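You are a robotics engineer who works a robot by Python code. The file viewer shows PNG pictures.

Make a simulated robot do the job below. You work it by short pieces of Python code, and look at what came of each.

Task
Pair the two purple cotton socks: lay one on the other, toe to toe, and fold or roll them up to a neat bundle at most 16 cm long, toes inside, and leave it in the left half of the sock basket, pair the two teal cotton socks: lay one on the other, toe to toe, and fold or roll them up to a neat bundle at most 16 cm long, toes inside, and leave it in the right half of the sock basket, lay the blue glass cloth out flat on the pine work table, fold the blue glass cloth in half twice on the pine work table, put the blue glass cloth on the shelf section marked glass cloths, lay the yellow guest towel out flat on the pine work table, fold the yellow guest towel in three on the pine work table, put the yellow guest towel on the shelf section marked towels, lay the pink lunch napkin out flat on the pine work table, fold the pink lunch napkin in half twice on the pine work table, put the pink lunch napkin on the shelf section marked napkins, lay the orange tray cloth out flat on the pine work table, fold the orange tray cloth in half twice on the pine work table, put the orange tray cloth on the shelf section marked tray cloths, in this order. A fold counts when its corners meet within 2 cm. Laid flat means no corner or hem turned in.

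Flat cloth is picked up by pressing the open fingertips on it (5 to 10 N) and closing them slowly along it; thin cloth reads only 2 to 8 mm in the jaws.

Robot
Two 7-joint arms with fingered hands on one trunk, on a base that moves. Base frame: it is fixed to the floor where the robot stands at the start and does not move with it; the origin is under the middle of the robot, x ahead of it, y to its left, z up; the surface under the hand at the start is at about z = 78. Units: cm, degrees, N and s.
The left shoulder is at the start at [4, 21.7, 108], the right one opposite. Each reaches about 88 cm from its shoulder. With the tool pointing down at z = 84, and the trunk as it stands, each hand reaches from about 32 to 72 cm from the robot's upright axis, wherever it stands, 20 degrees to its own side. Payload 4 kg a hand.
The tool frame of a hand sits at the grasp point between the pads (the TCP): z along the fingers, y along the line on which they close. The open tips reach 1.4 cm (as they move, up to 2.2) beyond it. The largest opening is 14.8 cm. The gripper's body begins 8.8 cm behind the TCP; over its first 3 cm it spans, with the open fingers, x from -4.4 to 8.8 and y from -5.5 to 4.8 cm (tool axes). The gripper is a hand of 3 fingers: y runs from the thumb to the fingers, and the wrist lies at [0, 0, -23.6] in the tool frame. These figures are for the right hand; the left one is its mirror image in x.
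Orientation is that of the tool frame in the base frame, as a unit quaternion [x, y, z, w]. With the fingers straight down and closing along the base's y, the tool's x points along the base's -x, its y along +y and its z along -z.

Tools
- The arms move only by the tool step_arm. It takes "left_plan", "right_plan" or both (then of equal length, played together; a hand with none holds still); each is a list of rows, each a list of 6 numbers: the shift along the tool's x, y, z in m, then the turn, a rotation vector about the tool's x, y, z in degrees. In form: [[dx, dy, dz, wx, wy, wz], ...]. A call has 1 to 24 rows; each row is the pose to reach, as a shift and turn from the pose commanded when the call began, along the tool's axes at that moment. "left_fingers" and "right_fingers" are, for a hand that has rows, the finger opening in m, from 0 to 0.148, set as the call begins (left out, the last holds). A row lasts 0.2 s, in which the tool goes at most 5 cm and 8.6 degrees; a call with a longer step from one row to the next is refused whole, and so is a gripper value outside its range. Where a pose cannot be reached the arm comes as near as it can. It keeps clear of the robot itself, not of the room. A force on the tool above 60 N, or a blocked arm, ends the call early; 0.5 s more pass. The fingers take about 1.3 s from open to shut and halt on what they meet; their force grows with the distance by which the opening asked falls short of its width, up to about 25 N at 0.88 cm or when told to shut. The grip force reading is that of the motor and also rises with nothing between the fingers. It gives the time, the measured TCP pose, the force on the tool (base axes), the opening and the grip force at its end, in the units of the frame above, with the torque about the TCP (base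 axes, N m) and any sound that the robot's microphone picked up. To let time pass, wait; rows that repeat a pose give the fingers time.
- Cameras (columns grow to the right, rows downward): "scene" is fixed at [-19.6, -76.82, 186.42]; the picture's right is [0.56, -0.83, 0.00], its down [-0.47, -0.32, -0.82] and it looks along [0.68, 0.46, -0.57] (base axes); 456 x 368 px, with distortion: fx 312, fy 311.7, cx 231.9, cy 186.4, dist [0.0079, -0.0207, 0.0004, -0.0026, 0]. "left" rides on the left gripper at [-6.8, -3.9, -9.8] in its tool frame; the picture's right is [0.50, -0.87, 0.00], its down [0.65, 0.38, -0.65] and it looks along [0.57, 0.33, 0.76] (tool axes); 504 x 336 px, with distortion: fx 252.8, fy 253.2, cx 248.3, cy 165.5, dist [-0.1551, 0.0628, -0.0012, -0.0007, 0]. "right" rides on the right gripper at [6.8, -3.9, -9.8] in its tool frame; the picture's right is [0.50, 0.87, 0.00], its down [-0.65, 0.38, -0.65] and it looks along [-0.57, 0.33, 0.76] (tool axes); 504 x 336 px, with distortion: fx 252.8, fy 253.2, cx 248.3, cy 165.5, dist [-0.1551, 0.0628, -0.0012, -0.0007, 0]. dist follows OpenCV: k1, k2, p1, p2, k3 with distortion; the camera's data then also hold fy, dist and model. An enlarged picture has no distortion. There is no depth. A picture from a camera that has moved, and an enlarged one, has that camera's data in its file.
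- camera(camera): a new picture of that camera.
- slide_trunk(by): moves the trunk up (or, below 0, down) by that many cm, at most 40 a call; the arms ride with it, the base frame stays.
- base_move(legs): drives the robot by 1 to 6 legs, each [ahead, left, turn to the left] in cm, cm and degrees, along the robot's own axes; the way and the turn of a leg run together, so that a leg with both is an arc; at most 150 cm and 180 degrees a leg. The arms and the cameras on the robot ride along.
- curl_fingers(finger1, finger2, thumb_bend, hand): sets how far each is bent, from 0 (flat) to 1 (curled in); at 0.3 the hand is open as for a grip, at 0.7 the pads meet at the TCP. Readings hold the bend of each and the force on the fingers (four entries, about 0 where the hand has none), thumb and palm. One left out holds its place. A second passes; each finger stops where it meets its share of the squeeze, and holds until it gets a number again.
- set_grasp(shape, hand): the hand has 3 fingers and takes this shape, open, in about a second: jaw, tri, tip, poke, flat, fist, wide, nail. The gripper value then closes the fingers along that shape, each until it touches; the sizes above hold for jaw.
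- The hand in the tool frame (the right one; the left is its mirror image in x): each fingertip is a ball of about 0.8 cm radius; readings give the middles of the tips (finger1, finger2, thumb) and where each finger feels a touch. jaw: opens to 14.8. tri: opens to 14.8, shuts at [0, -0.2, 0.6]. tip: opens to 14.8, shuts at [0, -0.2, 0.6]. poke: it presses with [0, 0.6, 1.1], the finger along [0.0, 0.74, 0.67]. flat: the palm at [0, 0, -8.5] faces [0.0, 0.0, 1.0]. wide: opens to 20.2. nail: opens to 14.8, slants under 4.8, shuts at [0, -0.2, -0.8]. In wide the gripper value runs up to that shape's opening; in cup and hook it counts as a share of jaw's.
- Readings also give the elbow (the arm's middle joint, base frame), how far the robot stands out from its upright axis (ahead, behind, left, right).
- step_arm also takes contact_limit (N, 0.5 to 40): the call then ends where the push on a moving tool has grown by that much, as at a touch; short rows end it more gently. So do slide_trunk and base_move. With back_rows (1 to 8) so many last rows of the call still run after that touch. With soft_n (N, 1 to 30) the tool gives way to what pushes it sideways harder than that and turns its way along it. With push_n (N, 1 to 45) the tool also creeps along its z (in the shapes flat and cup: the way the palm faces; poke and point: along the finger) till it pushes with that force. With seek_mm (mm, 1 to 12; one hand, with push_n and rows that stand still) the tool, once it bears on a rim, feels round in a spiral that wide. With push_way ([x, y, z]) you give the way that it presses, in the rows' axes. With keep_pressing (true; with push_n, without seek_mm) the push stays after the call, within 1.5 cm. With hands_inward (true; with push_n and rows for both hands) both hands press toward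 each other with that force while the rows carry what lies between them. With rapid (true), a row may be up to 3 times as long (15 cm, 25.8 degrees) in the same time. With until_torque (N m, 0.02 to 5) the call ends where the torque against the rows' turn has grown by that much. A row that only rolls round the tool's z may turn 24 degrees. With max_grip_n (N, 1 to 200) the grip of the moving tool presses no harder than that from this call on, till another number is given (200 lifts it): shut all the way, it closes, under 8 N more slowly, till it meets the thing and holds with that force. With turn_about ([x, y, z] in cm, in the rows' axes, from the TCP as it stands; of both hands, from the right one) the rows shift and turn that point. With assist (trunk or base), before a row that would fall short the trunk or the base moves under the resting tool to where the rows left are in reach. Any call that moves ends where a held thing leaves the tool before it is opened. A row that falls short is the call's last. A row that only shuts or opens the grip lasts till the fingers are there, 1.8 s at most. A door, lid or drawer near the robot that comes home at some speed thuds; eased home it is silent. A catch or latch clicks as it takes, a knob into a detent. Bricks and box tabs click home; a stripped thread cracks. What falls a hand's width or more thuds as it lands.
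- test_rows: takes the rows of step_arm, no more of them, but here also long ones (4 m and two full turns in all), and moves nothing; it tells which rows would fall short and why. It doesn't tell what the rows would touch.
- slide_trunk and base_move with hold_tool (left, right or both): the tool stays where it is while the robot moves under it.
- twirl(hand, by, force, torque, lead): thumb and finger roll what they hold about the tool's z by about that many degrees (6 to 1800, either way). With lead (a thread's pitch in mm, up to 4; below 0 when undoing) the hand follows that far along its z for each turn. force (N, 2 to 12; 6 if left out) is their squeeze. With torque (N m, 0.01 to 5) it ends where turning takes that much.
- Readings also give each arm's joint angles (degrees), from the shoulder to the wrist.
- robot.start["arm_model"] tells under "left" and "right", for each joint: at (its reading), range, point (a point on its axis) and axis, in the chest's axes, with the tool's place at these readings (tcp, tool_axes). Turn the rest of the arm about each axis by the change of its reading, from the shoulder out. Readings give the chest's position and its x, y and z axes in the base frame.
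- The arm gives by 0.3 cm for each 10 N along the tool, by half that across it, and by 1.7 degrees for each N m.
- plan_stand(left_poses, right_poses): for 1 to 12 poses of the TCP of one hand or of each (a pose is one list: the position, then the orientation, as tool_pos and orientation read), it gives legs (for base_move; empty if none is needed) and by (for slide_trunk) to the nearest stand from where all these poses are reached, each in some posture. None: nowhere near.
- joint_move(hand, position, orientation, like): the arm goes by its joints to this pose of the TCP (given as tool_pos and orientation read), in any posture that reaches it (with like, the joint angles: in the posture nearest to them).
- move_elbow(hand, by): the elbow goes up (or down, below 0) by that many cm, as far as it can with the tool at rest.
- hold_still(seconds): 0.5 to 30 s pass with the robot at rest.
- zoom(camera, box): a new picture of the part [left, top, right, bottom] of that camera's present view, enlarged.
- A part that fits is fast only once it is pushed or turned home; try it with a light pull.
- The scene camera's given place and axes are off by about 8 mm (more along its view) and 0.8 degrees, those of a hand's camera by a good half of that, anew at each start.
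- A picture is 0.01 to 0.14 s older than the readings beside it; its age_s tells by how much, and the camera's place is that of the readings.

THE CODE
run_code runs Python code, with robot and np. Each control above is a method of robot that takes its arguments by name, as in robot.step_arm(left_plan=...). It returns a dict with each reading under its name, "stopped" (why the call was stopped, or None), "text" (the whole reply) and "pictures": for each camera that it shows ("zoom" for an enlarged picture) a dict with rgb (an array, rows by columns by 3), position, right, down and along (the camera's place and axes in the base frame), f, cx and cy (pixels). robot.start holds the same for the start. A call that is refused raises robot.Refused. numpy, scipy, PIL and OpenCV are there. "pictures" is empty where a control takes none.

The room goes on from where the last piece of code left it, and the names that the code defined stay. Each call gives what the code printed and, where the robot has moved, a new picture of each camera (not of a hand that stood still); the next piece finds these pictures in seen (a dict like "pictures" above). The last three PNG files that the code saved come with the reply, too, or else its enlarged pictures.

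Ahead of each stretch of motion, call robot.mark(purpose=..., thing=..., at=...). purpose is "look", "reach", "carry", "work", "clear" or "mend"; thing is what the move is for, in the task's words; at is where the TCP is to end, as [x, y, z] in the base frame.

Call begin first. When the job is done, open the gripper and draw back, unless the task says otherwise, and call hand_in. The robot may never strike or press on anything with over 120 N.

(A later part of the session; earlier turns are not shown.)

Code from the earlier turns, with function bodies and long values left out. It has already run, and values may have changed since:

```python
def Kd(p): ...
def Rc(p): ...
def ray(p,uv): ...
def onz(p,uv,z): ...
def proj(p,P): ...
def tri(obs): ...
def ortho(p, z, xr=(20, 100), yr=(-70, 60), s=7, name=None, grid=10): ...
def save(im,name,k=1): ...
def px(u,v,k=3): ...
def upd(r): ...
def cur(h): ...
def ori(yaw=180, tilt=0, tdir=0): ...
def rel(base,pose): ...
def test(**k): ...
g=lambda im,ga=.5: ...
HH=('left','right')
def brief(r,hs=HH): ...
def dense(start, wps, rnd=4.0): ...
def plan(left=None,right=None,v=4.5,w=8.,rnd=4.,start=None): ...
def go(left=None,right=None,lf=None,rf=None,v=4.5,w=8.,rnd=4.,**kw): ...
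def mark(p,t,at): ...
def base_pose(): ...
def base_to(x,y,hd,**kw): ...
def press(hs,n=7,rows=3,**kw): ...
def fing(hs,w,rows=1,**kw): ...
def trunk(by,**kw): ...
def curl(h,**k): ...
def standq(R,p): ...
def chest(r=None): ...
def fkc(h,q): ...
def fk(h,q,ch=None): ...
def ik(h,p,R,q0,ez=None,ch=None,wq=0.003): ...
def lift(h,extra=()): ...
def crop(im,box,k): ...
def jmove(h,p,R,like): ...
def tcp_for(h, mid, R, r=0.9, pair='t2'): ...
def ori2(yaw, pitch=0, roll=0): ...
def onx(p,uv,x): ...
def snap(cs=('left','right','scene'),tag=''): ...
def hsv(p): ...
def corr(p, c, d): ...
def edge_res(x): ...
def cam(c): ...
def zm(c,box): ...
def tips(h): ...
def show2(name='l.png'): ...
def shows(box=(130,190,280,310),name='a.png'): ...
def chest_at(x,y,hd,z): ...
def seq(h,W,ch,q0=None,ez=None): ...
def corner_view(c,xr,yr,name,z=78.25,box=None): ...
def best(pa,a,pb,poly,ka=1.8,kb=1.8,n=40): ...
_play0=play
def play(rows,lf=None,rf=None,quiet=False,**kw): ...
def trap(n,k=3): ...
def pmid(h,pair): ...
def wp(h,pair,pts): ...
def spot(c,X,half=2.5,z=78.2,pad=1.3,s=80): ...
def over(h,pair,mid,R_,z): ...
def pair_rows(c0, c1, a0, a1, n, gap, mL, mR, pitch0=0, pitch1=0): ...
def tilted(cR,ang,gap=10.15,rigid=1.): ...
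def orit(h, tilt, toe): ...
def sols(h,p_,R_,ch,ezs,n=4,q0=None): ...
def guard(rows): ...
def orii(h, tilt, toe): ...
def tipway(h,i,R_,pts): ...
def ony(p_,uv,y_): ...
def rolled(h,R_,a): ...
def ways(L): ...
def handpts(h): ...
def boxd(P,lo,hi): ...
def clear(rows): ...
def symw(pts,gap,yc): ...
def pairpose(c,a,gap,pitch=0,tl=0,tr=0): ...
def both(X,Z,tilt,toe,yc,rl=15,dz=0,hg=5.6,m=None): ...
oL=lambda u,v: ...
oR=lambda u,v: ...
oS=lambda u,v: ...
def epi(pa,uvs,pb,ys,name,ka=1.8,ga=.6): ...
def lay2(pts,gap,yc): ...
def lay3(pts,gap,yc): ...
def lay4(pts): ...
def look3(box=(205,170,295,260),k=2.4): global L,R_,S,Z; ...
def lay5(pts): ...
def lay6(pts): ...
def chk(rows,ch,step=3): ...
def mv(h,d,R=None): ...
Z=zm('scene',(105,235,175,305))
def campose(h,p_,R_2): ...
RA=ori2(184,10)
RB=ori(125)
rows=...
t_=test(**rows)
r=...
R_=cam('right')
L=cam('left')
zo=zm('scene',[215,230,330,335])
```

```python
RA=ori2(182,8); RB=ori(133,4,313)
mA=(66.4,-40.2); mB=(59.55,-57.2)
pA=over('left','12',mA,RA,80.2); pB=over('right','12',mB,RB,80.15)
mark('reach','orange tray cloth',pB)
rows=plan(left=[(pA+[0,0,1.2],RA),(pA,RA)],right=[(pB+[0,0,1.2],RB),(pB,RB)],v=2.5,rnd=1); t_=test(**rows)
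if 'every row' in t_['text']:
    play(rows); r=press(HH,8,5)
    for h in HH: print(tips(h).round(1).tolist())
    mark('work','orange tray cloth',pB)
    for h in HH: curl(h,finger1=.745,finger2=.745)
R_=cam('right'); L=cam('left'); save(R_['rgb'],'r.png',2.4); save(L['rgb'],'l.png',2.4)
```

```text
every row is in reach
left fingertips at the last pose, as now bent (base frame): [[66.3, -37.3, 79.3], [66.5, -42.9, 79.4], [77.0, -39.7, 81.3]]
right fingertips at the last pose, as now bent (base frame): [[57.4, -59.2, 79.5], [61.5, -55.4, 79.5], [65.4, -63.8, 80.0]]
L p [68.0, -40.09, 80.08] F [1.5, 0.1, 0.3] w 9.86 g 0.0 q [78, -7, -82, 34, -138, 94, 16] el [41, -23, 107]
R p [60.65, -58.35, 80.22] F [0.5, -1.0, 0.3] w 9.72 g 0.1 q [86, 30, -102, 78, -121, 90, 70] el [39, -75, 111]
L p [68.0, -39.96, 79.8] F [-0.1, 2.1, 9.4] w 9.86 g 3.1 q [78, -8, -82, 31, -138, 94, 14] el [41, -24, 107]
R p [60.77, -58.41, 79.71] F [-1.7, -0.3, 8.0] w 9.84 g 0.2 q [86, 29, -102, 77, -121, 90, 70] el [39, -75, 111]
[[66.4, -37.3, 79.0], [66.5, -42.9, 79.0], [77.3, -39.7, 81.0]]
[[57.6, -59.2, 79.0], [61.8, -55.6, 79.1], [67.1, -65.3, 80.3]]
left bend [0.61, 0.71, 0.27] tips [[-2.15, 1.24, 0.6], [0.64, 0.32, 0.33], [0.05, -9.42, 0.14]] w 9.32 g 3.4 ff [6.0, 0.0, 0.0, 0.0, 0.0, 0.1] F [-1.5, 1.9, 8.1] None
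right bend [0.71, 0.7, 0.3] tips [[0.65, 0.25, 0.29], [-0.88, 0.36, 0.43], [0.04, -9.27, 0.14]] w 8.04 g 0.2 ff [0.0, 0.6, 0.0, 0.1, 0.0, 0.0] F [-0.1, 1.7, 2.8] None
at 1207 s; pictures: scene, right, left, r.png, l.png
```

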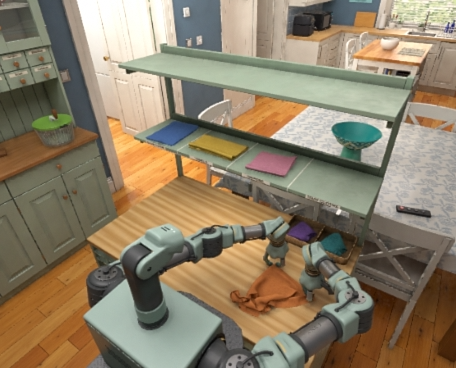

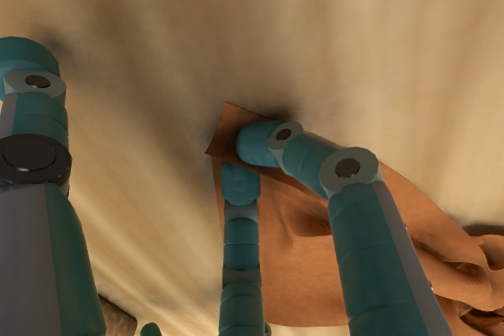

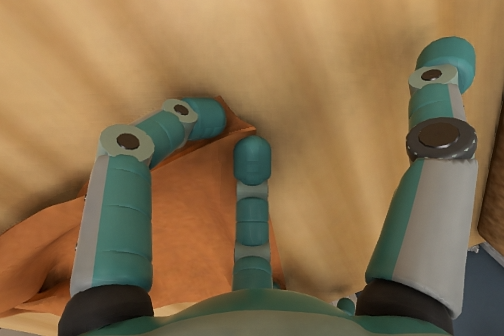

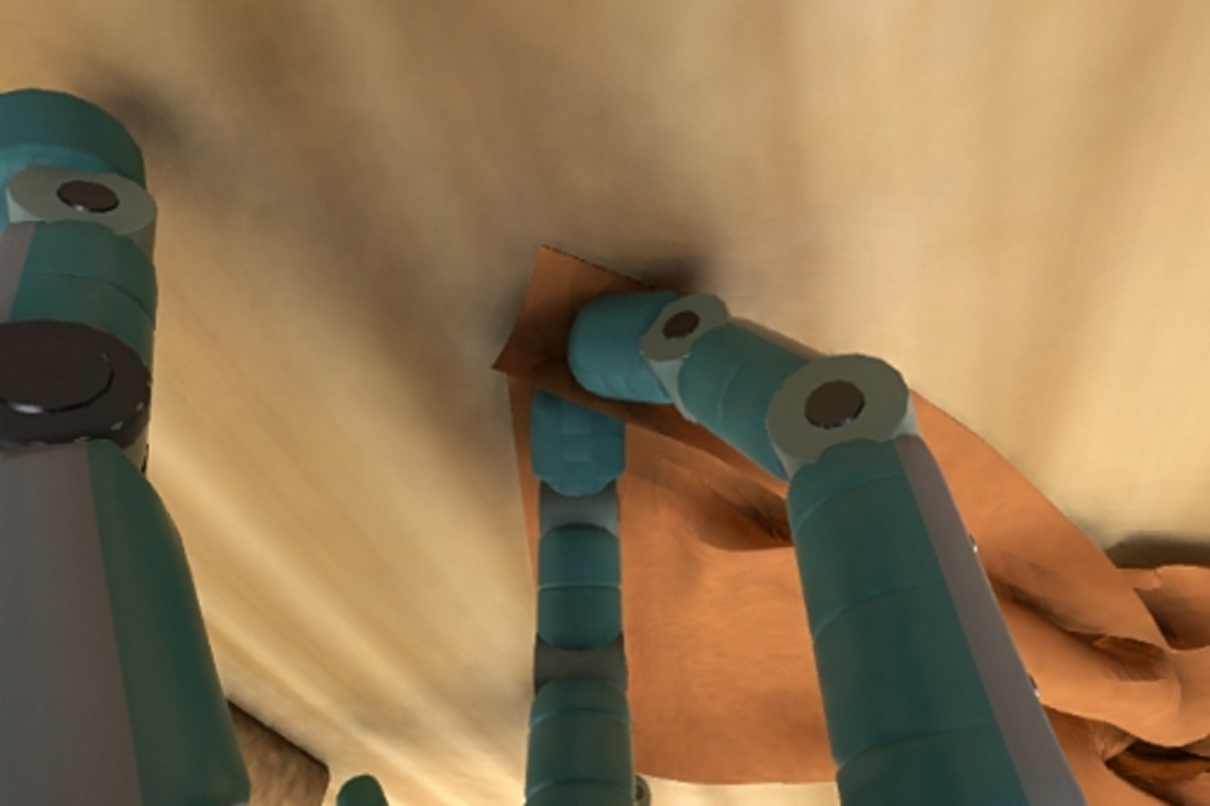

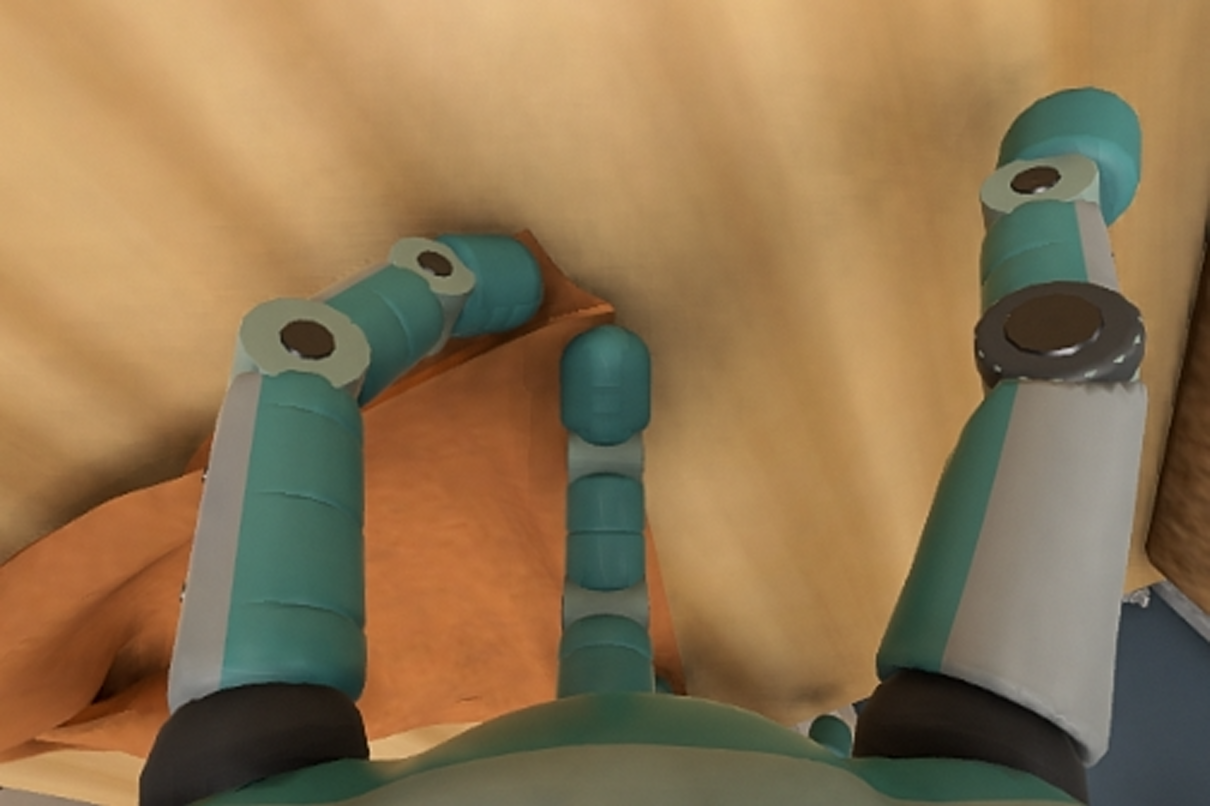

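```python
p_,Rc_=cur('left')
_play0({'left':[(p_+[0,0,.12],Rc_)]})
curl('left',finger1=.745,finger2=.745)
L=cam('left'); save(L['rgb'],'l.png',2.4)
for h in HH: print(h,(cur(h)[0]+cur(h)[1].apply(pmid(h,'12'))).round(2))
```

```text
L p [67.9, -40.04, 79.88] F [-1.2, 1.0, 6.9] w 9.31 g 2.3 q [78, -8, -82, 32, -138, 94, 15] el [41, -24, 107]
left bend [0.68, 0.73, 0.27] tips [[-1.07, 0.64, 0.52], [0.43, -0.18, 0.22], [0.05, -9.42, 0.14]] w 8.58 g 0.8 ff [0.5, 0.1, 0.1, 0.0, 0.1, 0.0] F [-0.7, -0.8, 1.8] None
left [ 67.82 -39.65  79.08]
right [ 60.65 -58.33  79.07]
at 1210 s; pictures: scene, left, l.png
```

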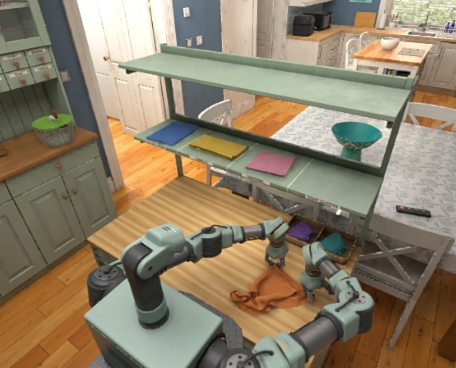

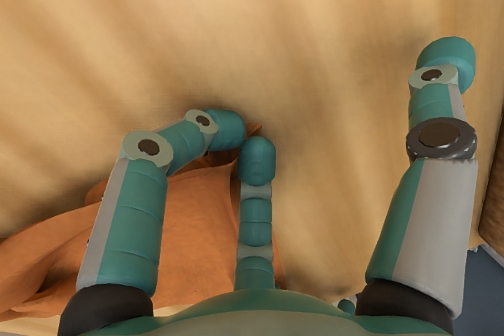

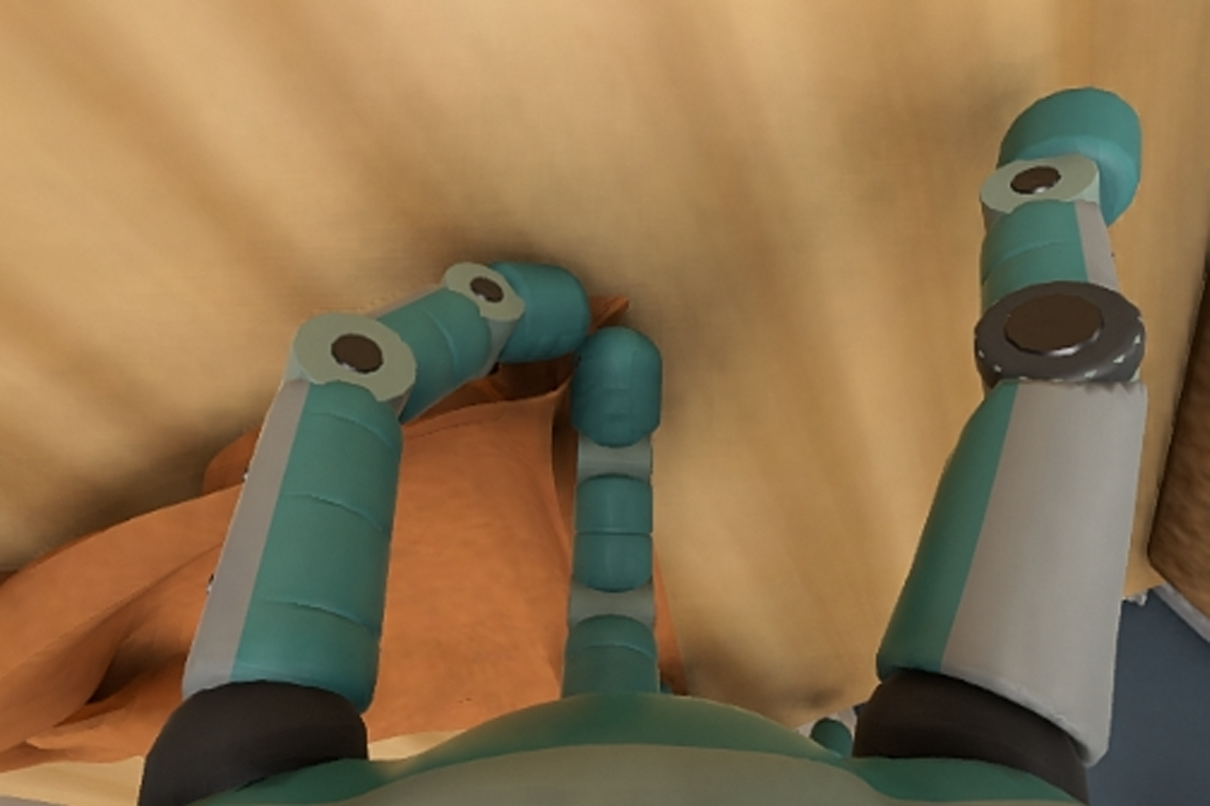

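```python
mark('work','orange tray cloth',cur('right')[0]+[-2,0,5])
rows={h:[(cur(h)[0]+np.array(d),cur(h)[1]) for d in ((0,0,.3),(0,0,.9),(-.3,0,2),(-1,0,3.5),(-1.6,0,4.5))] for h in HH}
r=play(rows)
R_=cam('right'); L=cam('left'); save(R_['rgb'],'r.png',2.4); save(L['rgb'],'l.png',2.4)
zo=zm('scene',[250,235,330,315]); save(g(zo['rgb'],.8),'a.png',2)
```

```text
L p [66.4, -39.9, 84.06] F [-0.1, -0.7, 0.4] w 8.56 g 0.1 q [81, -2, -83, 48, -138, 100, 21] el [42, -20, 109]
R p [59.12, -58.47, 83.6] F [-0.4, 0.7, -0.3] w 7.94 g 0.0 q [90, 33, -102, 85, -121, 94, 72] el [38, -77, 113]
at 1213 s; pictures: scene, right, left, r.png, l.png, a.png
```

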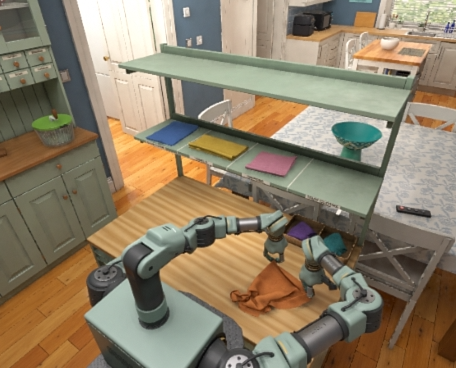

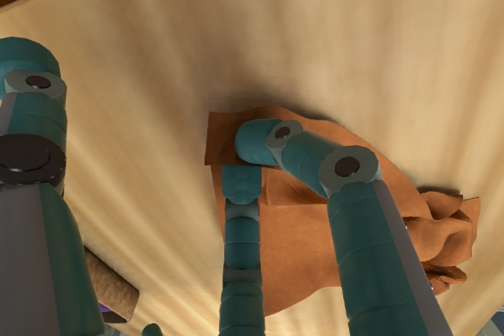

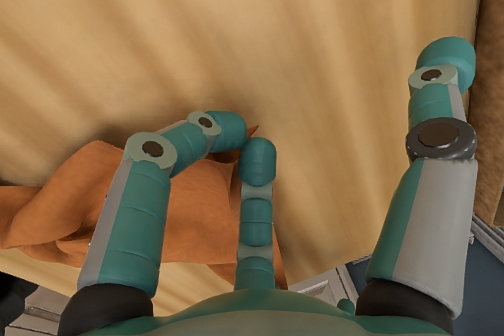

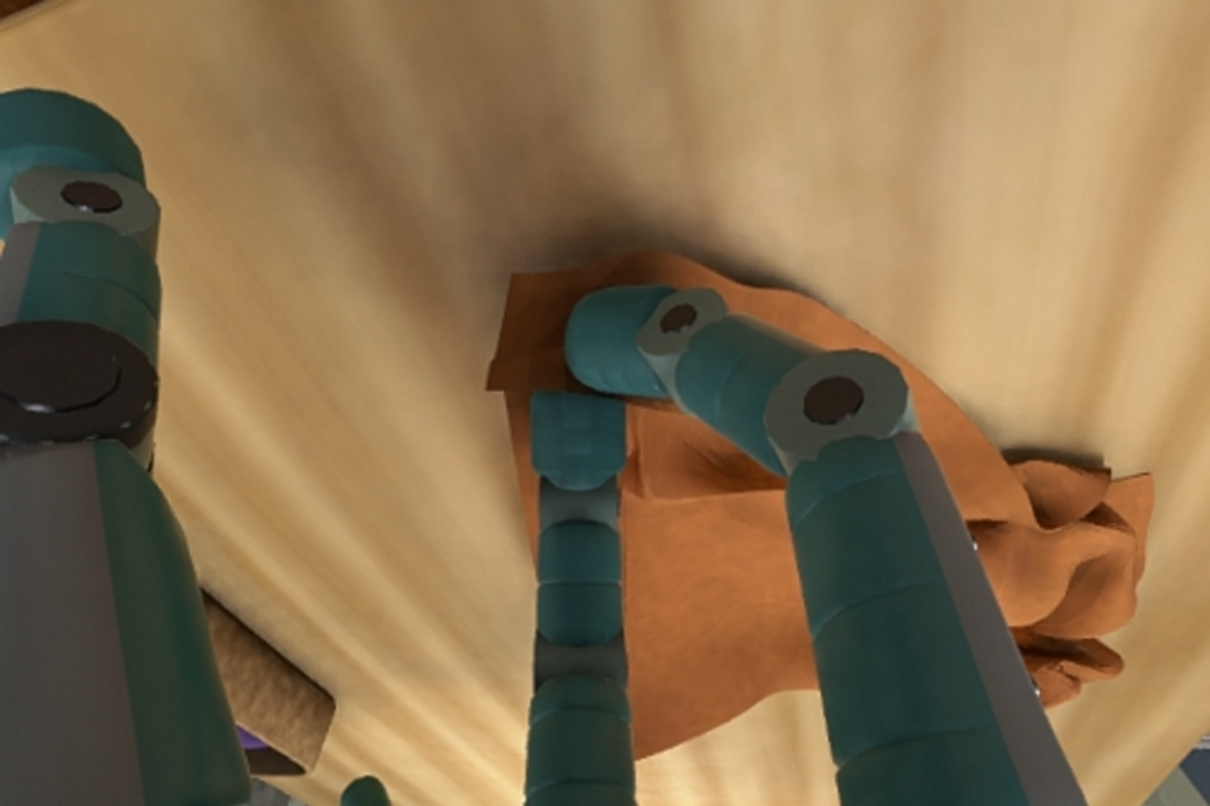

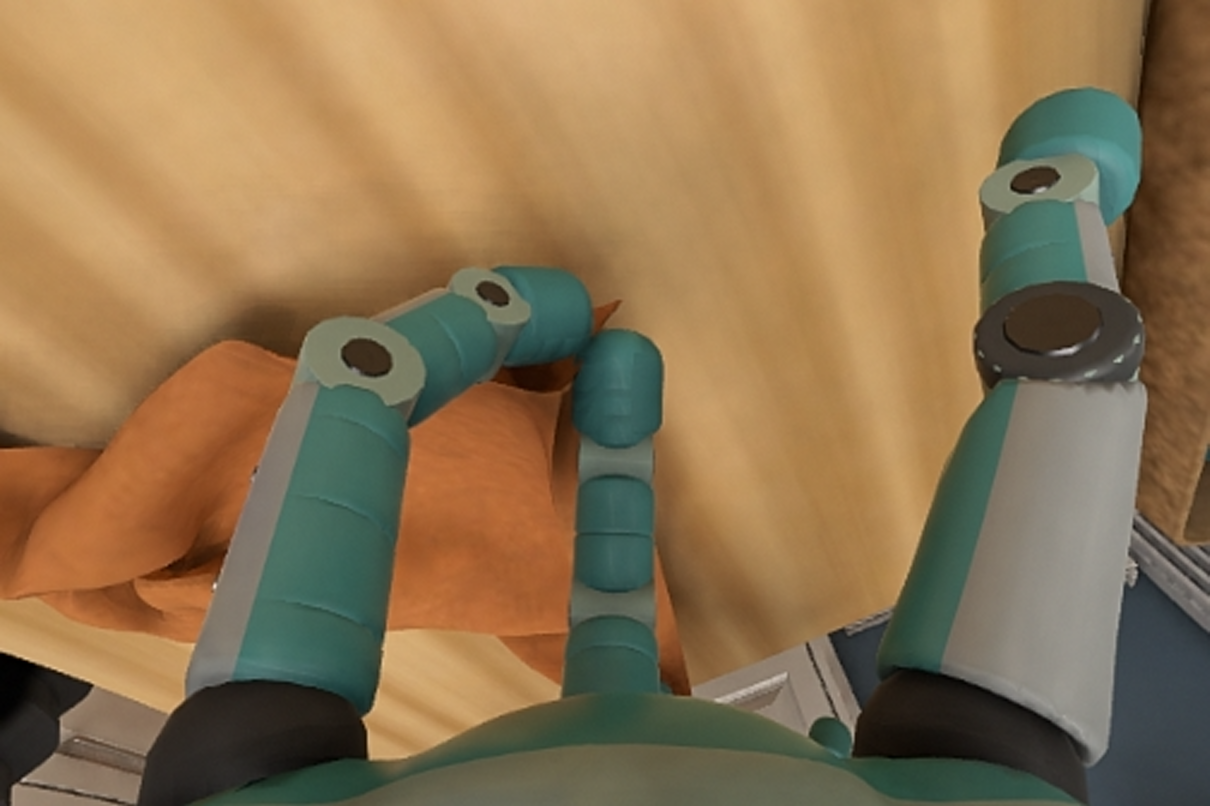

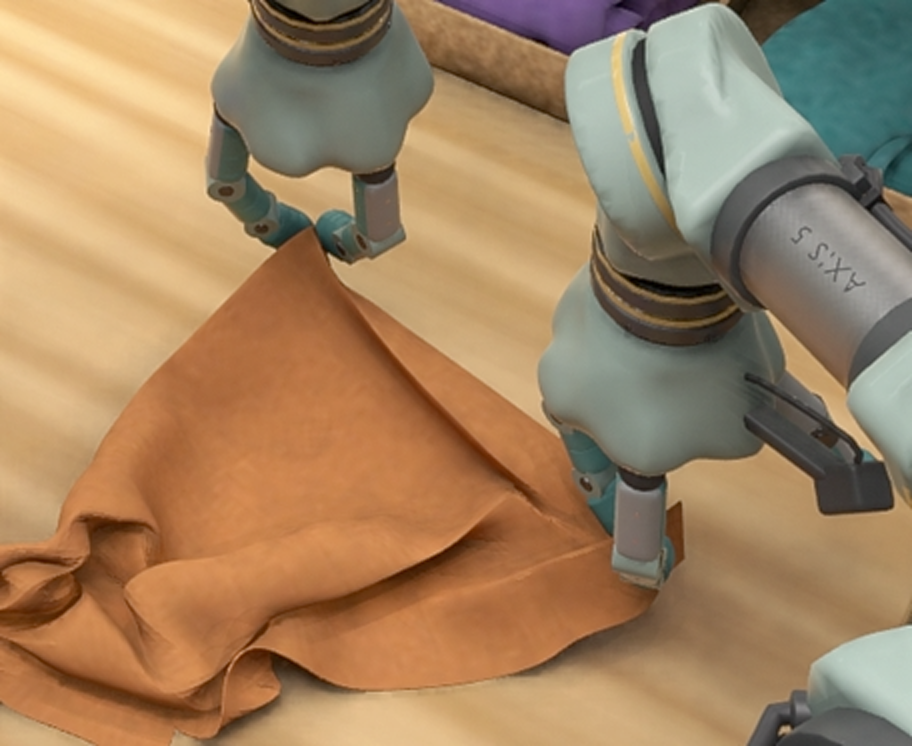

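```python
def lay7(pts):
    # (x,z,pitch,gap,yc,yawL,yawR), pinches by fingers 1+2
    return dict(left=wp('left','12',[((x_,yc+gp/2,z_),ori2(yl,pt)) for x_,z_,pt,gp,yc,yl,yr in pts]),right=wp('right','12',[((x_,yc-gp/2,z_),ori2(yr,pt)) for x_,z_,pt,gp,yc,yl,yr in pts]))
rows=plan(**lay7([(57,93,4,20,-44,180,160),(49,105,2,20.3,-38,180,180)]),v=3.2,rnd=5); clear(rows); t_=test(**rows)
if 'every row' in t_['text']:
    mark('work','orange tray cloth',(49,-48,123))
    r=play(rows)
    if not r.get('stopped'):
        r=trunk(18); brief(r)
look3((225,170,345,310))
```

```text
every row is in reach
left fingertips at the last pose, as now bent (base frame): [[48.6, -27.2, 104.6], [49.3, -28.7, 104.9], [58.6, -28.2, 105.4]]
right fingertips at the last pose, as now bent (base frame): [[49.3, -48.9, 105.2], [49.0, -47.5, 105.0], [58.7, -48.2, 105.7]]
L p [49.22, -28.27, 105.23] F [0.4, -0.9, 0.0] w 8.56 g 0.1 q [102, 27, -78, 102, -125, 130, 31] el [39, -2, 122]
R p [49.48, -48.05, 105.56] F [-0.3, 0.9, -0.3] w 7.93 g 0.0 q [115, 27, -97, 101, -105, 110, 37] el [37, -74, 128]
chest [2.81, -37.61, 132.3] None
L p [49.38, -28.17, 123.0] F [0.4, -1.4, -0.2] w 8.56 g 0.1 q [101, 27, -78, 102, -126, 130, 31] el [40, -3, 139]
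R p [49.45, -48.01, 123.42] F [0.0, 0.3, 0.5] w 7.93 g 0.0 q [115, 27, -97, 102, -105, 109, 38] el [37, -74, 146]
at 1222 s; pictures: scene, right, left, z.png, l.png, r.png
```

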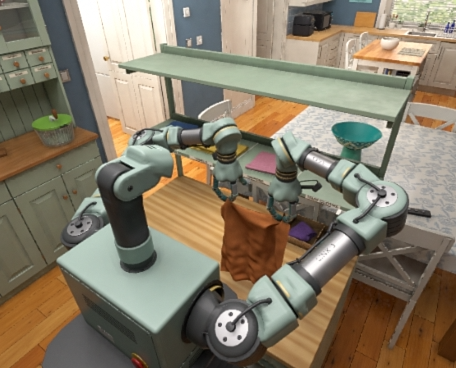

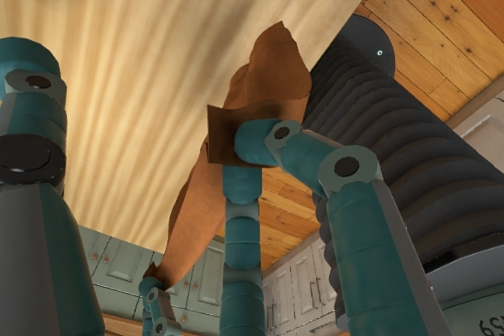

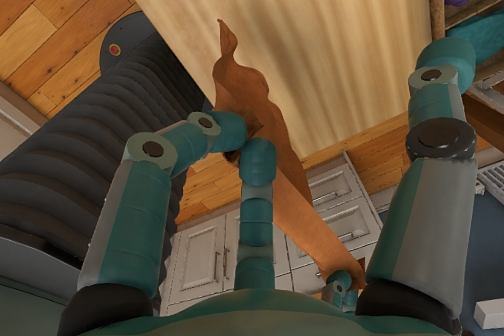

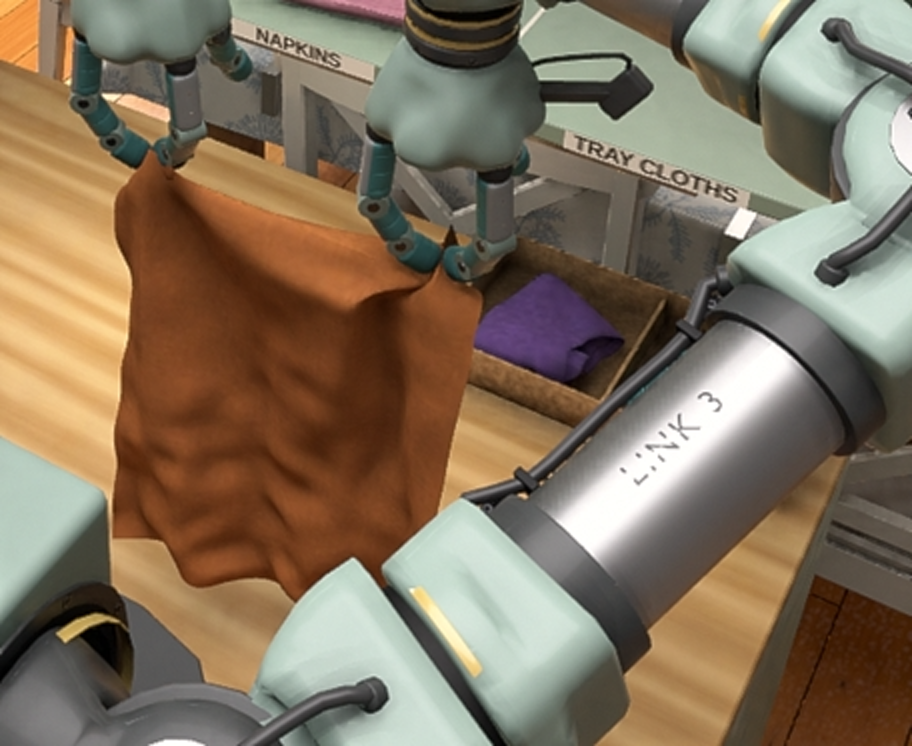

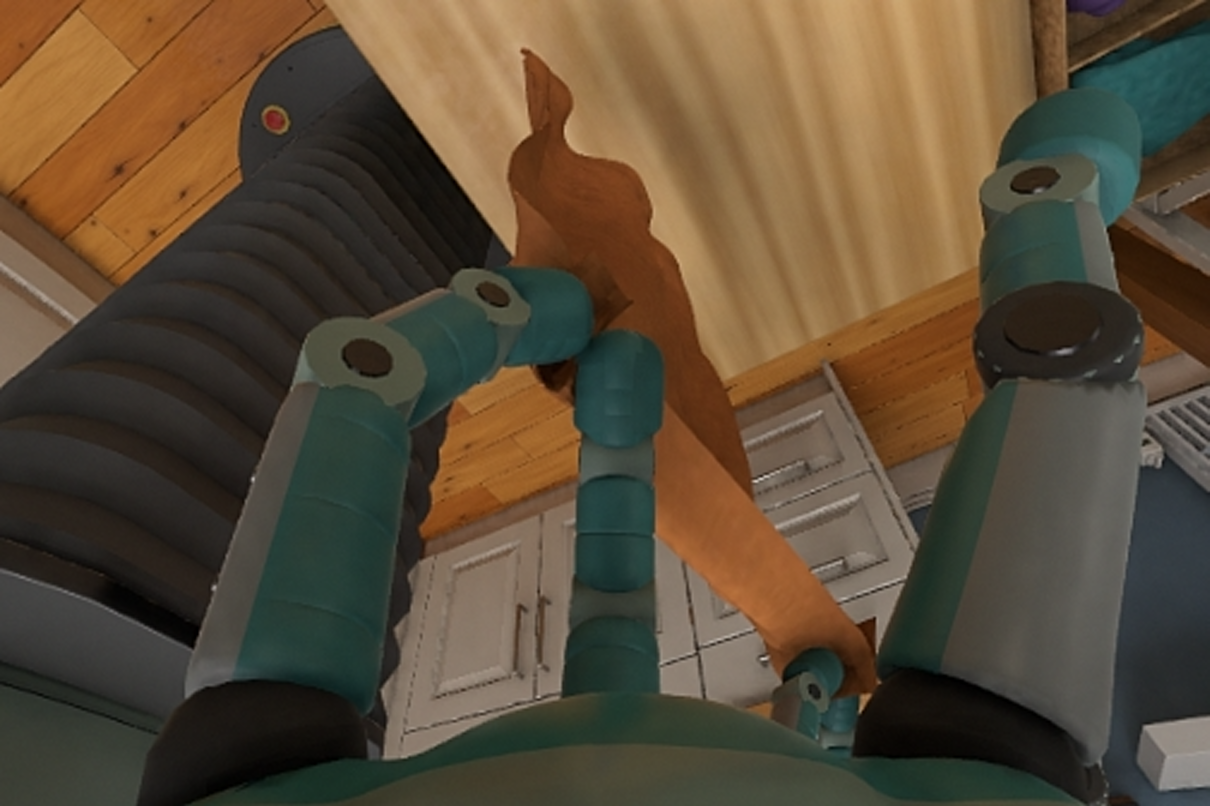

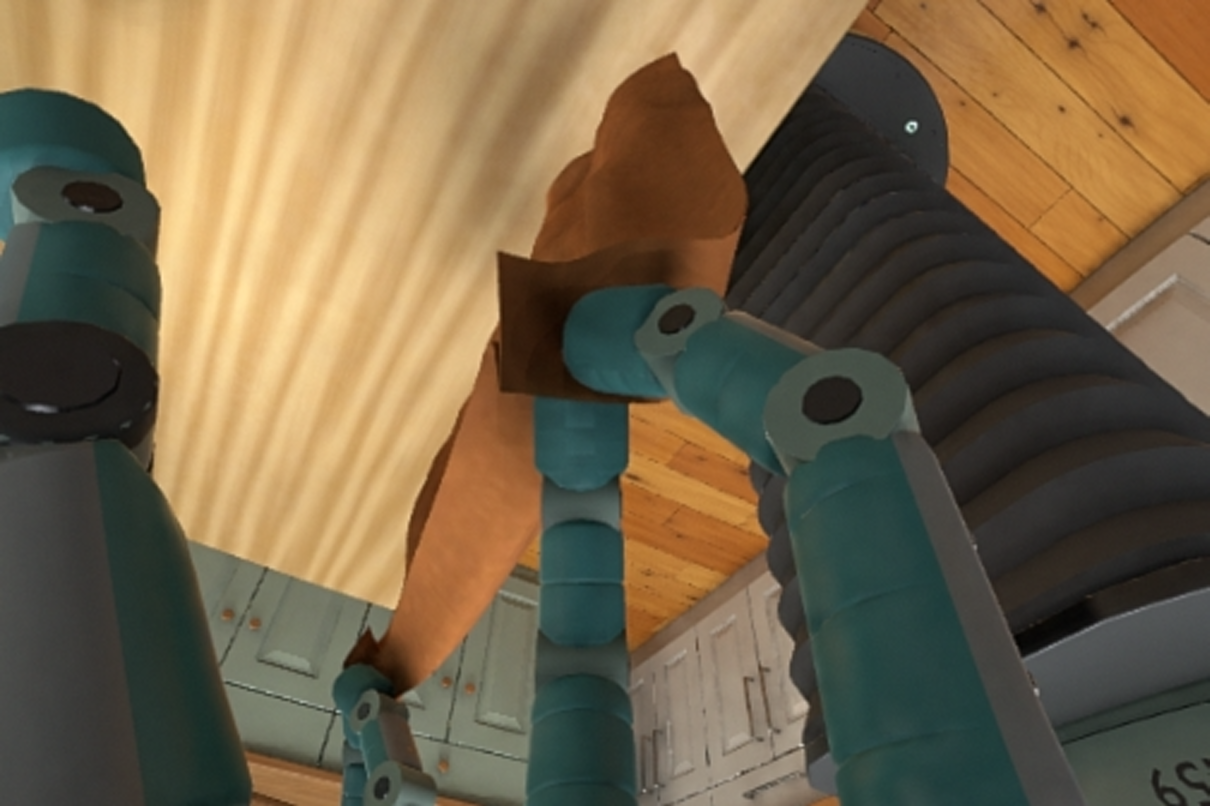

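```python
print(tri([(Z,px(113,537,2)),(L,px(523,48,2.4))]))
print(onz(R_,[px(676,52,2.4)],85).round(1))
zl=zm('left',[190,90,320,190]); save(g(zl['rgb'],.6),'a.png',1.8)
zr=zm('right',[125,245,190,305]); save(g(zr['rgb'],.6),'b.png',1.5)
Z2=zm('scene',[232,192,262,222]); save(g(Z2['rgb'],.7),'c.png',1.5)
```

```text
(array([ 45.99, -25.85,  87.42]), [0.1748508218113341, 0.1748508218113225])
[[ 45.  -50.8  85. ]]
at 1223 s; pictures: a.png, b.png, c.png
```

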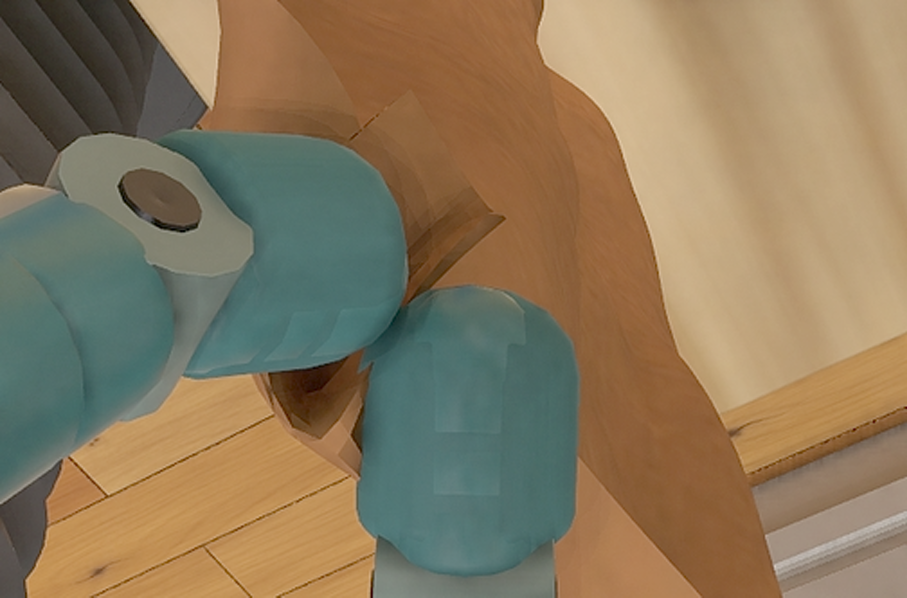

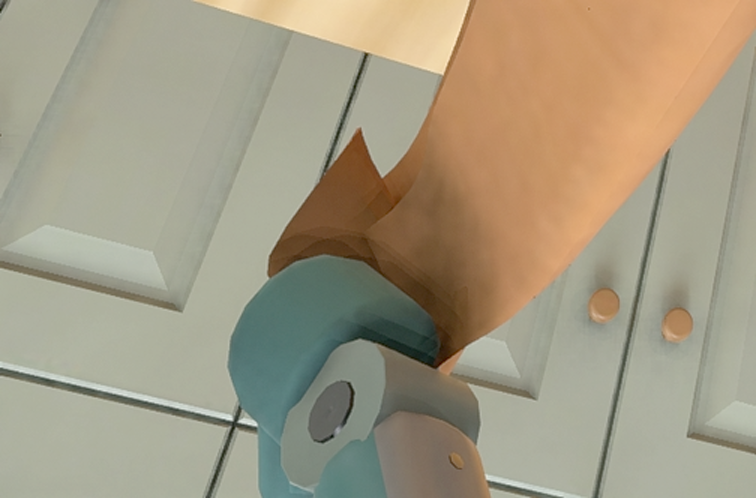

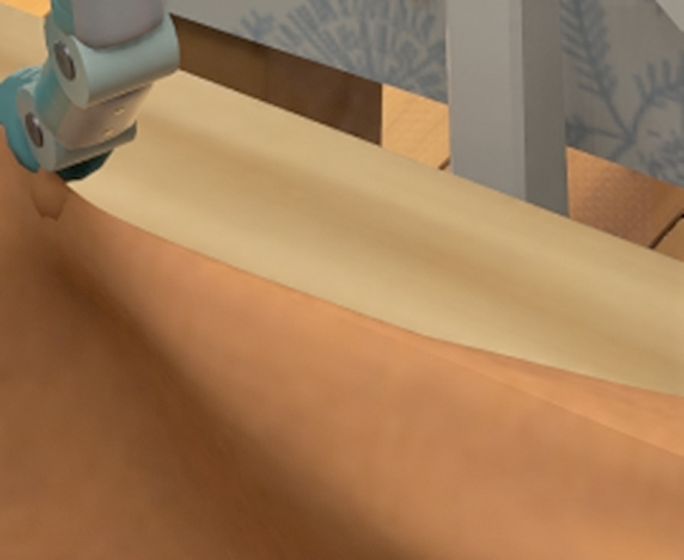

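```python
mark('work','orange tray cloth',(28,-40,99))
base_to(-19,-30,0)
r=trunk(-24); brief(r)
look3((180,230,300,360))
```

```text
base [-18.87, -29.69, 0.2] None
chest [-18.72, -29.89, 108.27] None
L p [27.85, -20.23, 99.26] F [-0.8, -0.4, -0.9] w 8.56 g 0.0 q [101, 26, -78, 102, -126, 131, 30] el [18, 5, 116]
R p [28.11, -40.07, 99.65] F [-0.3, 1.0, -0.4] w 7.93 g 0.0 q [115, 27, -97, 101, -105, 109, 37] el [16, -66, 122]
at 1229 s; pictures: scene, right, left, z.png, l.png, r.png
```

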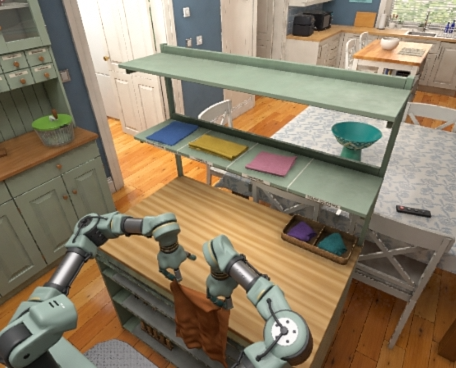

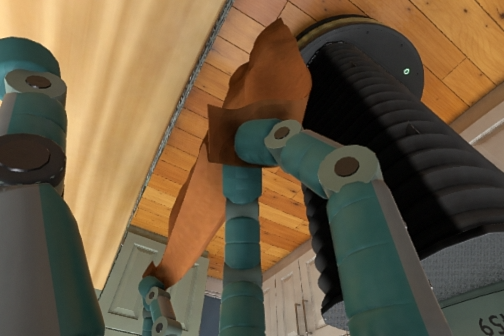

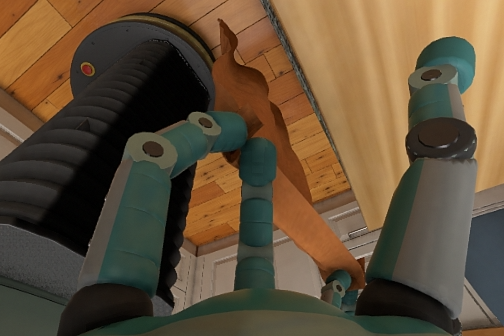

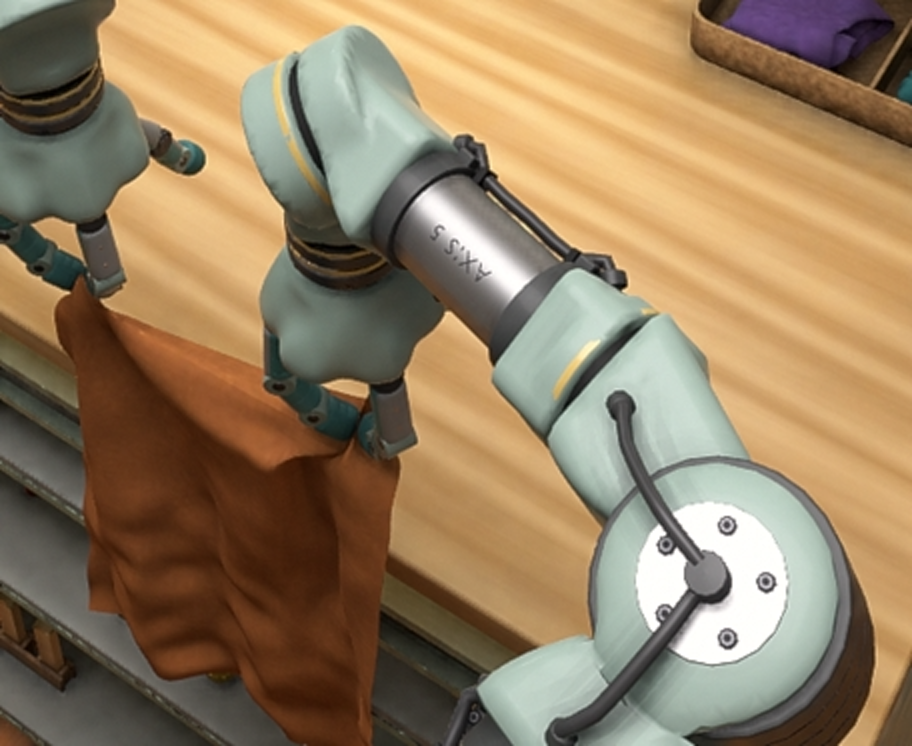

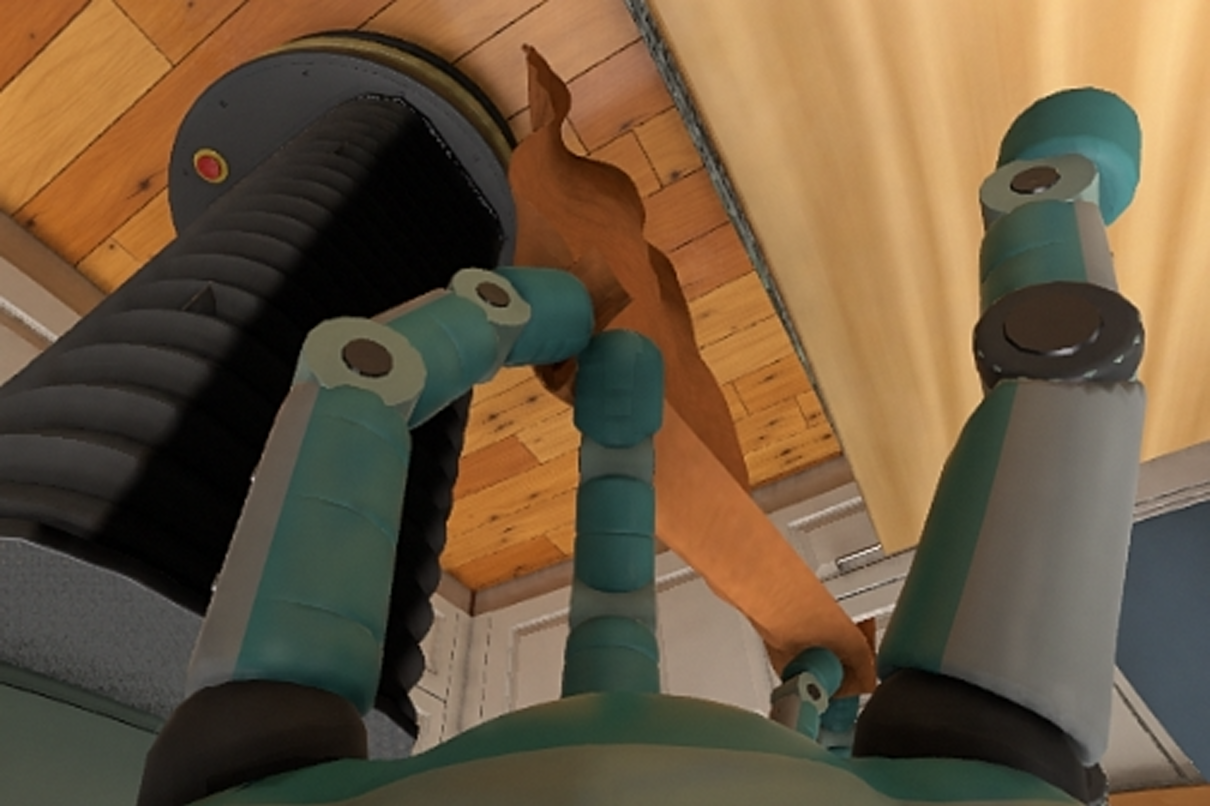

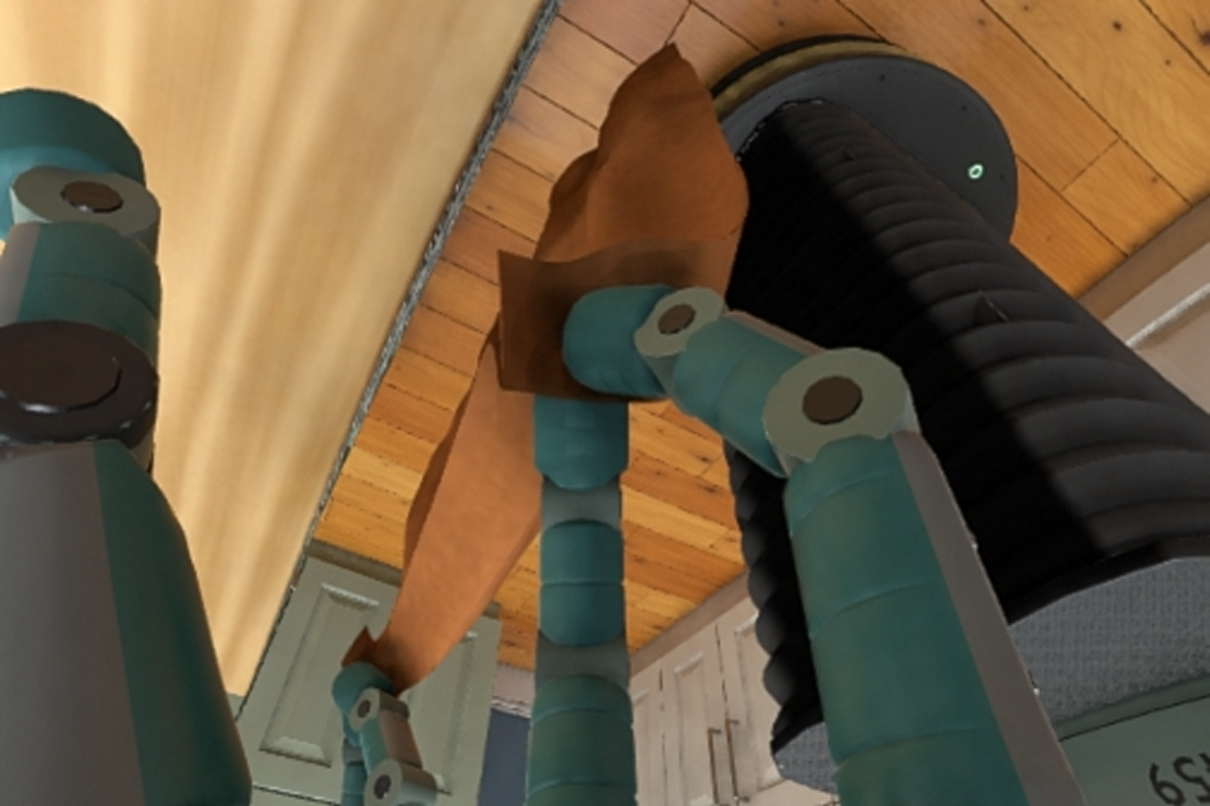

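```python
yc=-30.1
rows=plan(**lay7([(36,94,5,20.3,yc,180,180),(46.5,85.5,12,20.3,yc,180,180)]),v=2.8,rnd=5); clear(rows); t_=test(**rows)
if 'every row' in t_['text']:
    mark('work','orange tray cloth',(46.5,-40,86))
    r=play(rows)
look3((180,230,300,360))
```

```text
every row is in reach
left fingertips at the last pose, as now bent (base frame): [[46.3, -19.2, 85.1], [46.9, -20.7, 85.6], [56.0, -20.2, 87.6]]
right fingertips at the last pose, as now bent (base frame): [[46.7, -40.9, 85.5], [46.4, -39.5, 85.3], [55.8, -40.2, 87.6]]
L p [46.8, -20.18, 85.76] F [-0.6, -1.9, -1.0] w 8.56 g 0.1 q [88, 16, -84, 65, -136, 104, 16] el [21, -1, 108]
R p [46.6, -40.34, 85.85] F [-0.3, 1.2, -0.3] w 7.93 g 0.0 q [97, 16, -103, 66, -115, 89, 24] el [21, -59, 112]
at 1232 s; pictures: scene, right, left, z.png, l.png, r.png
```

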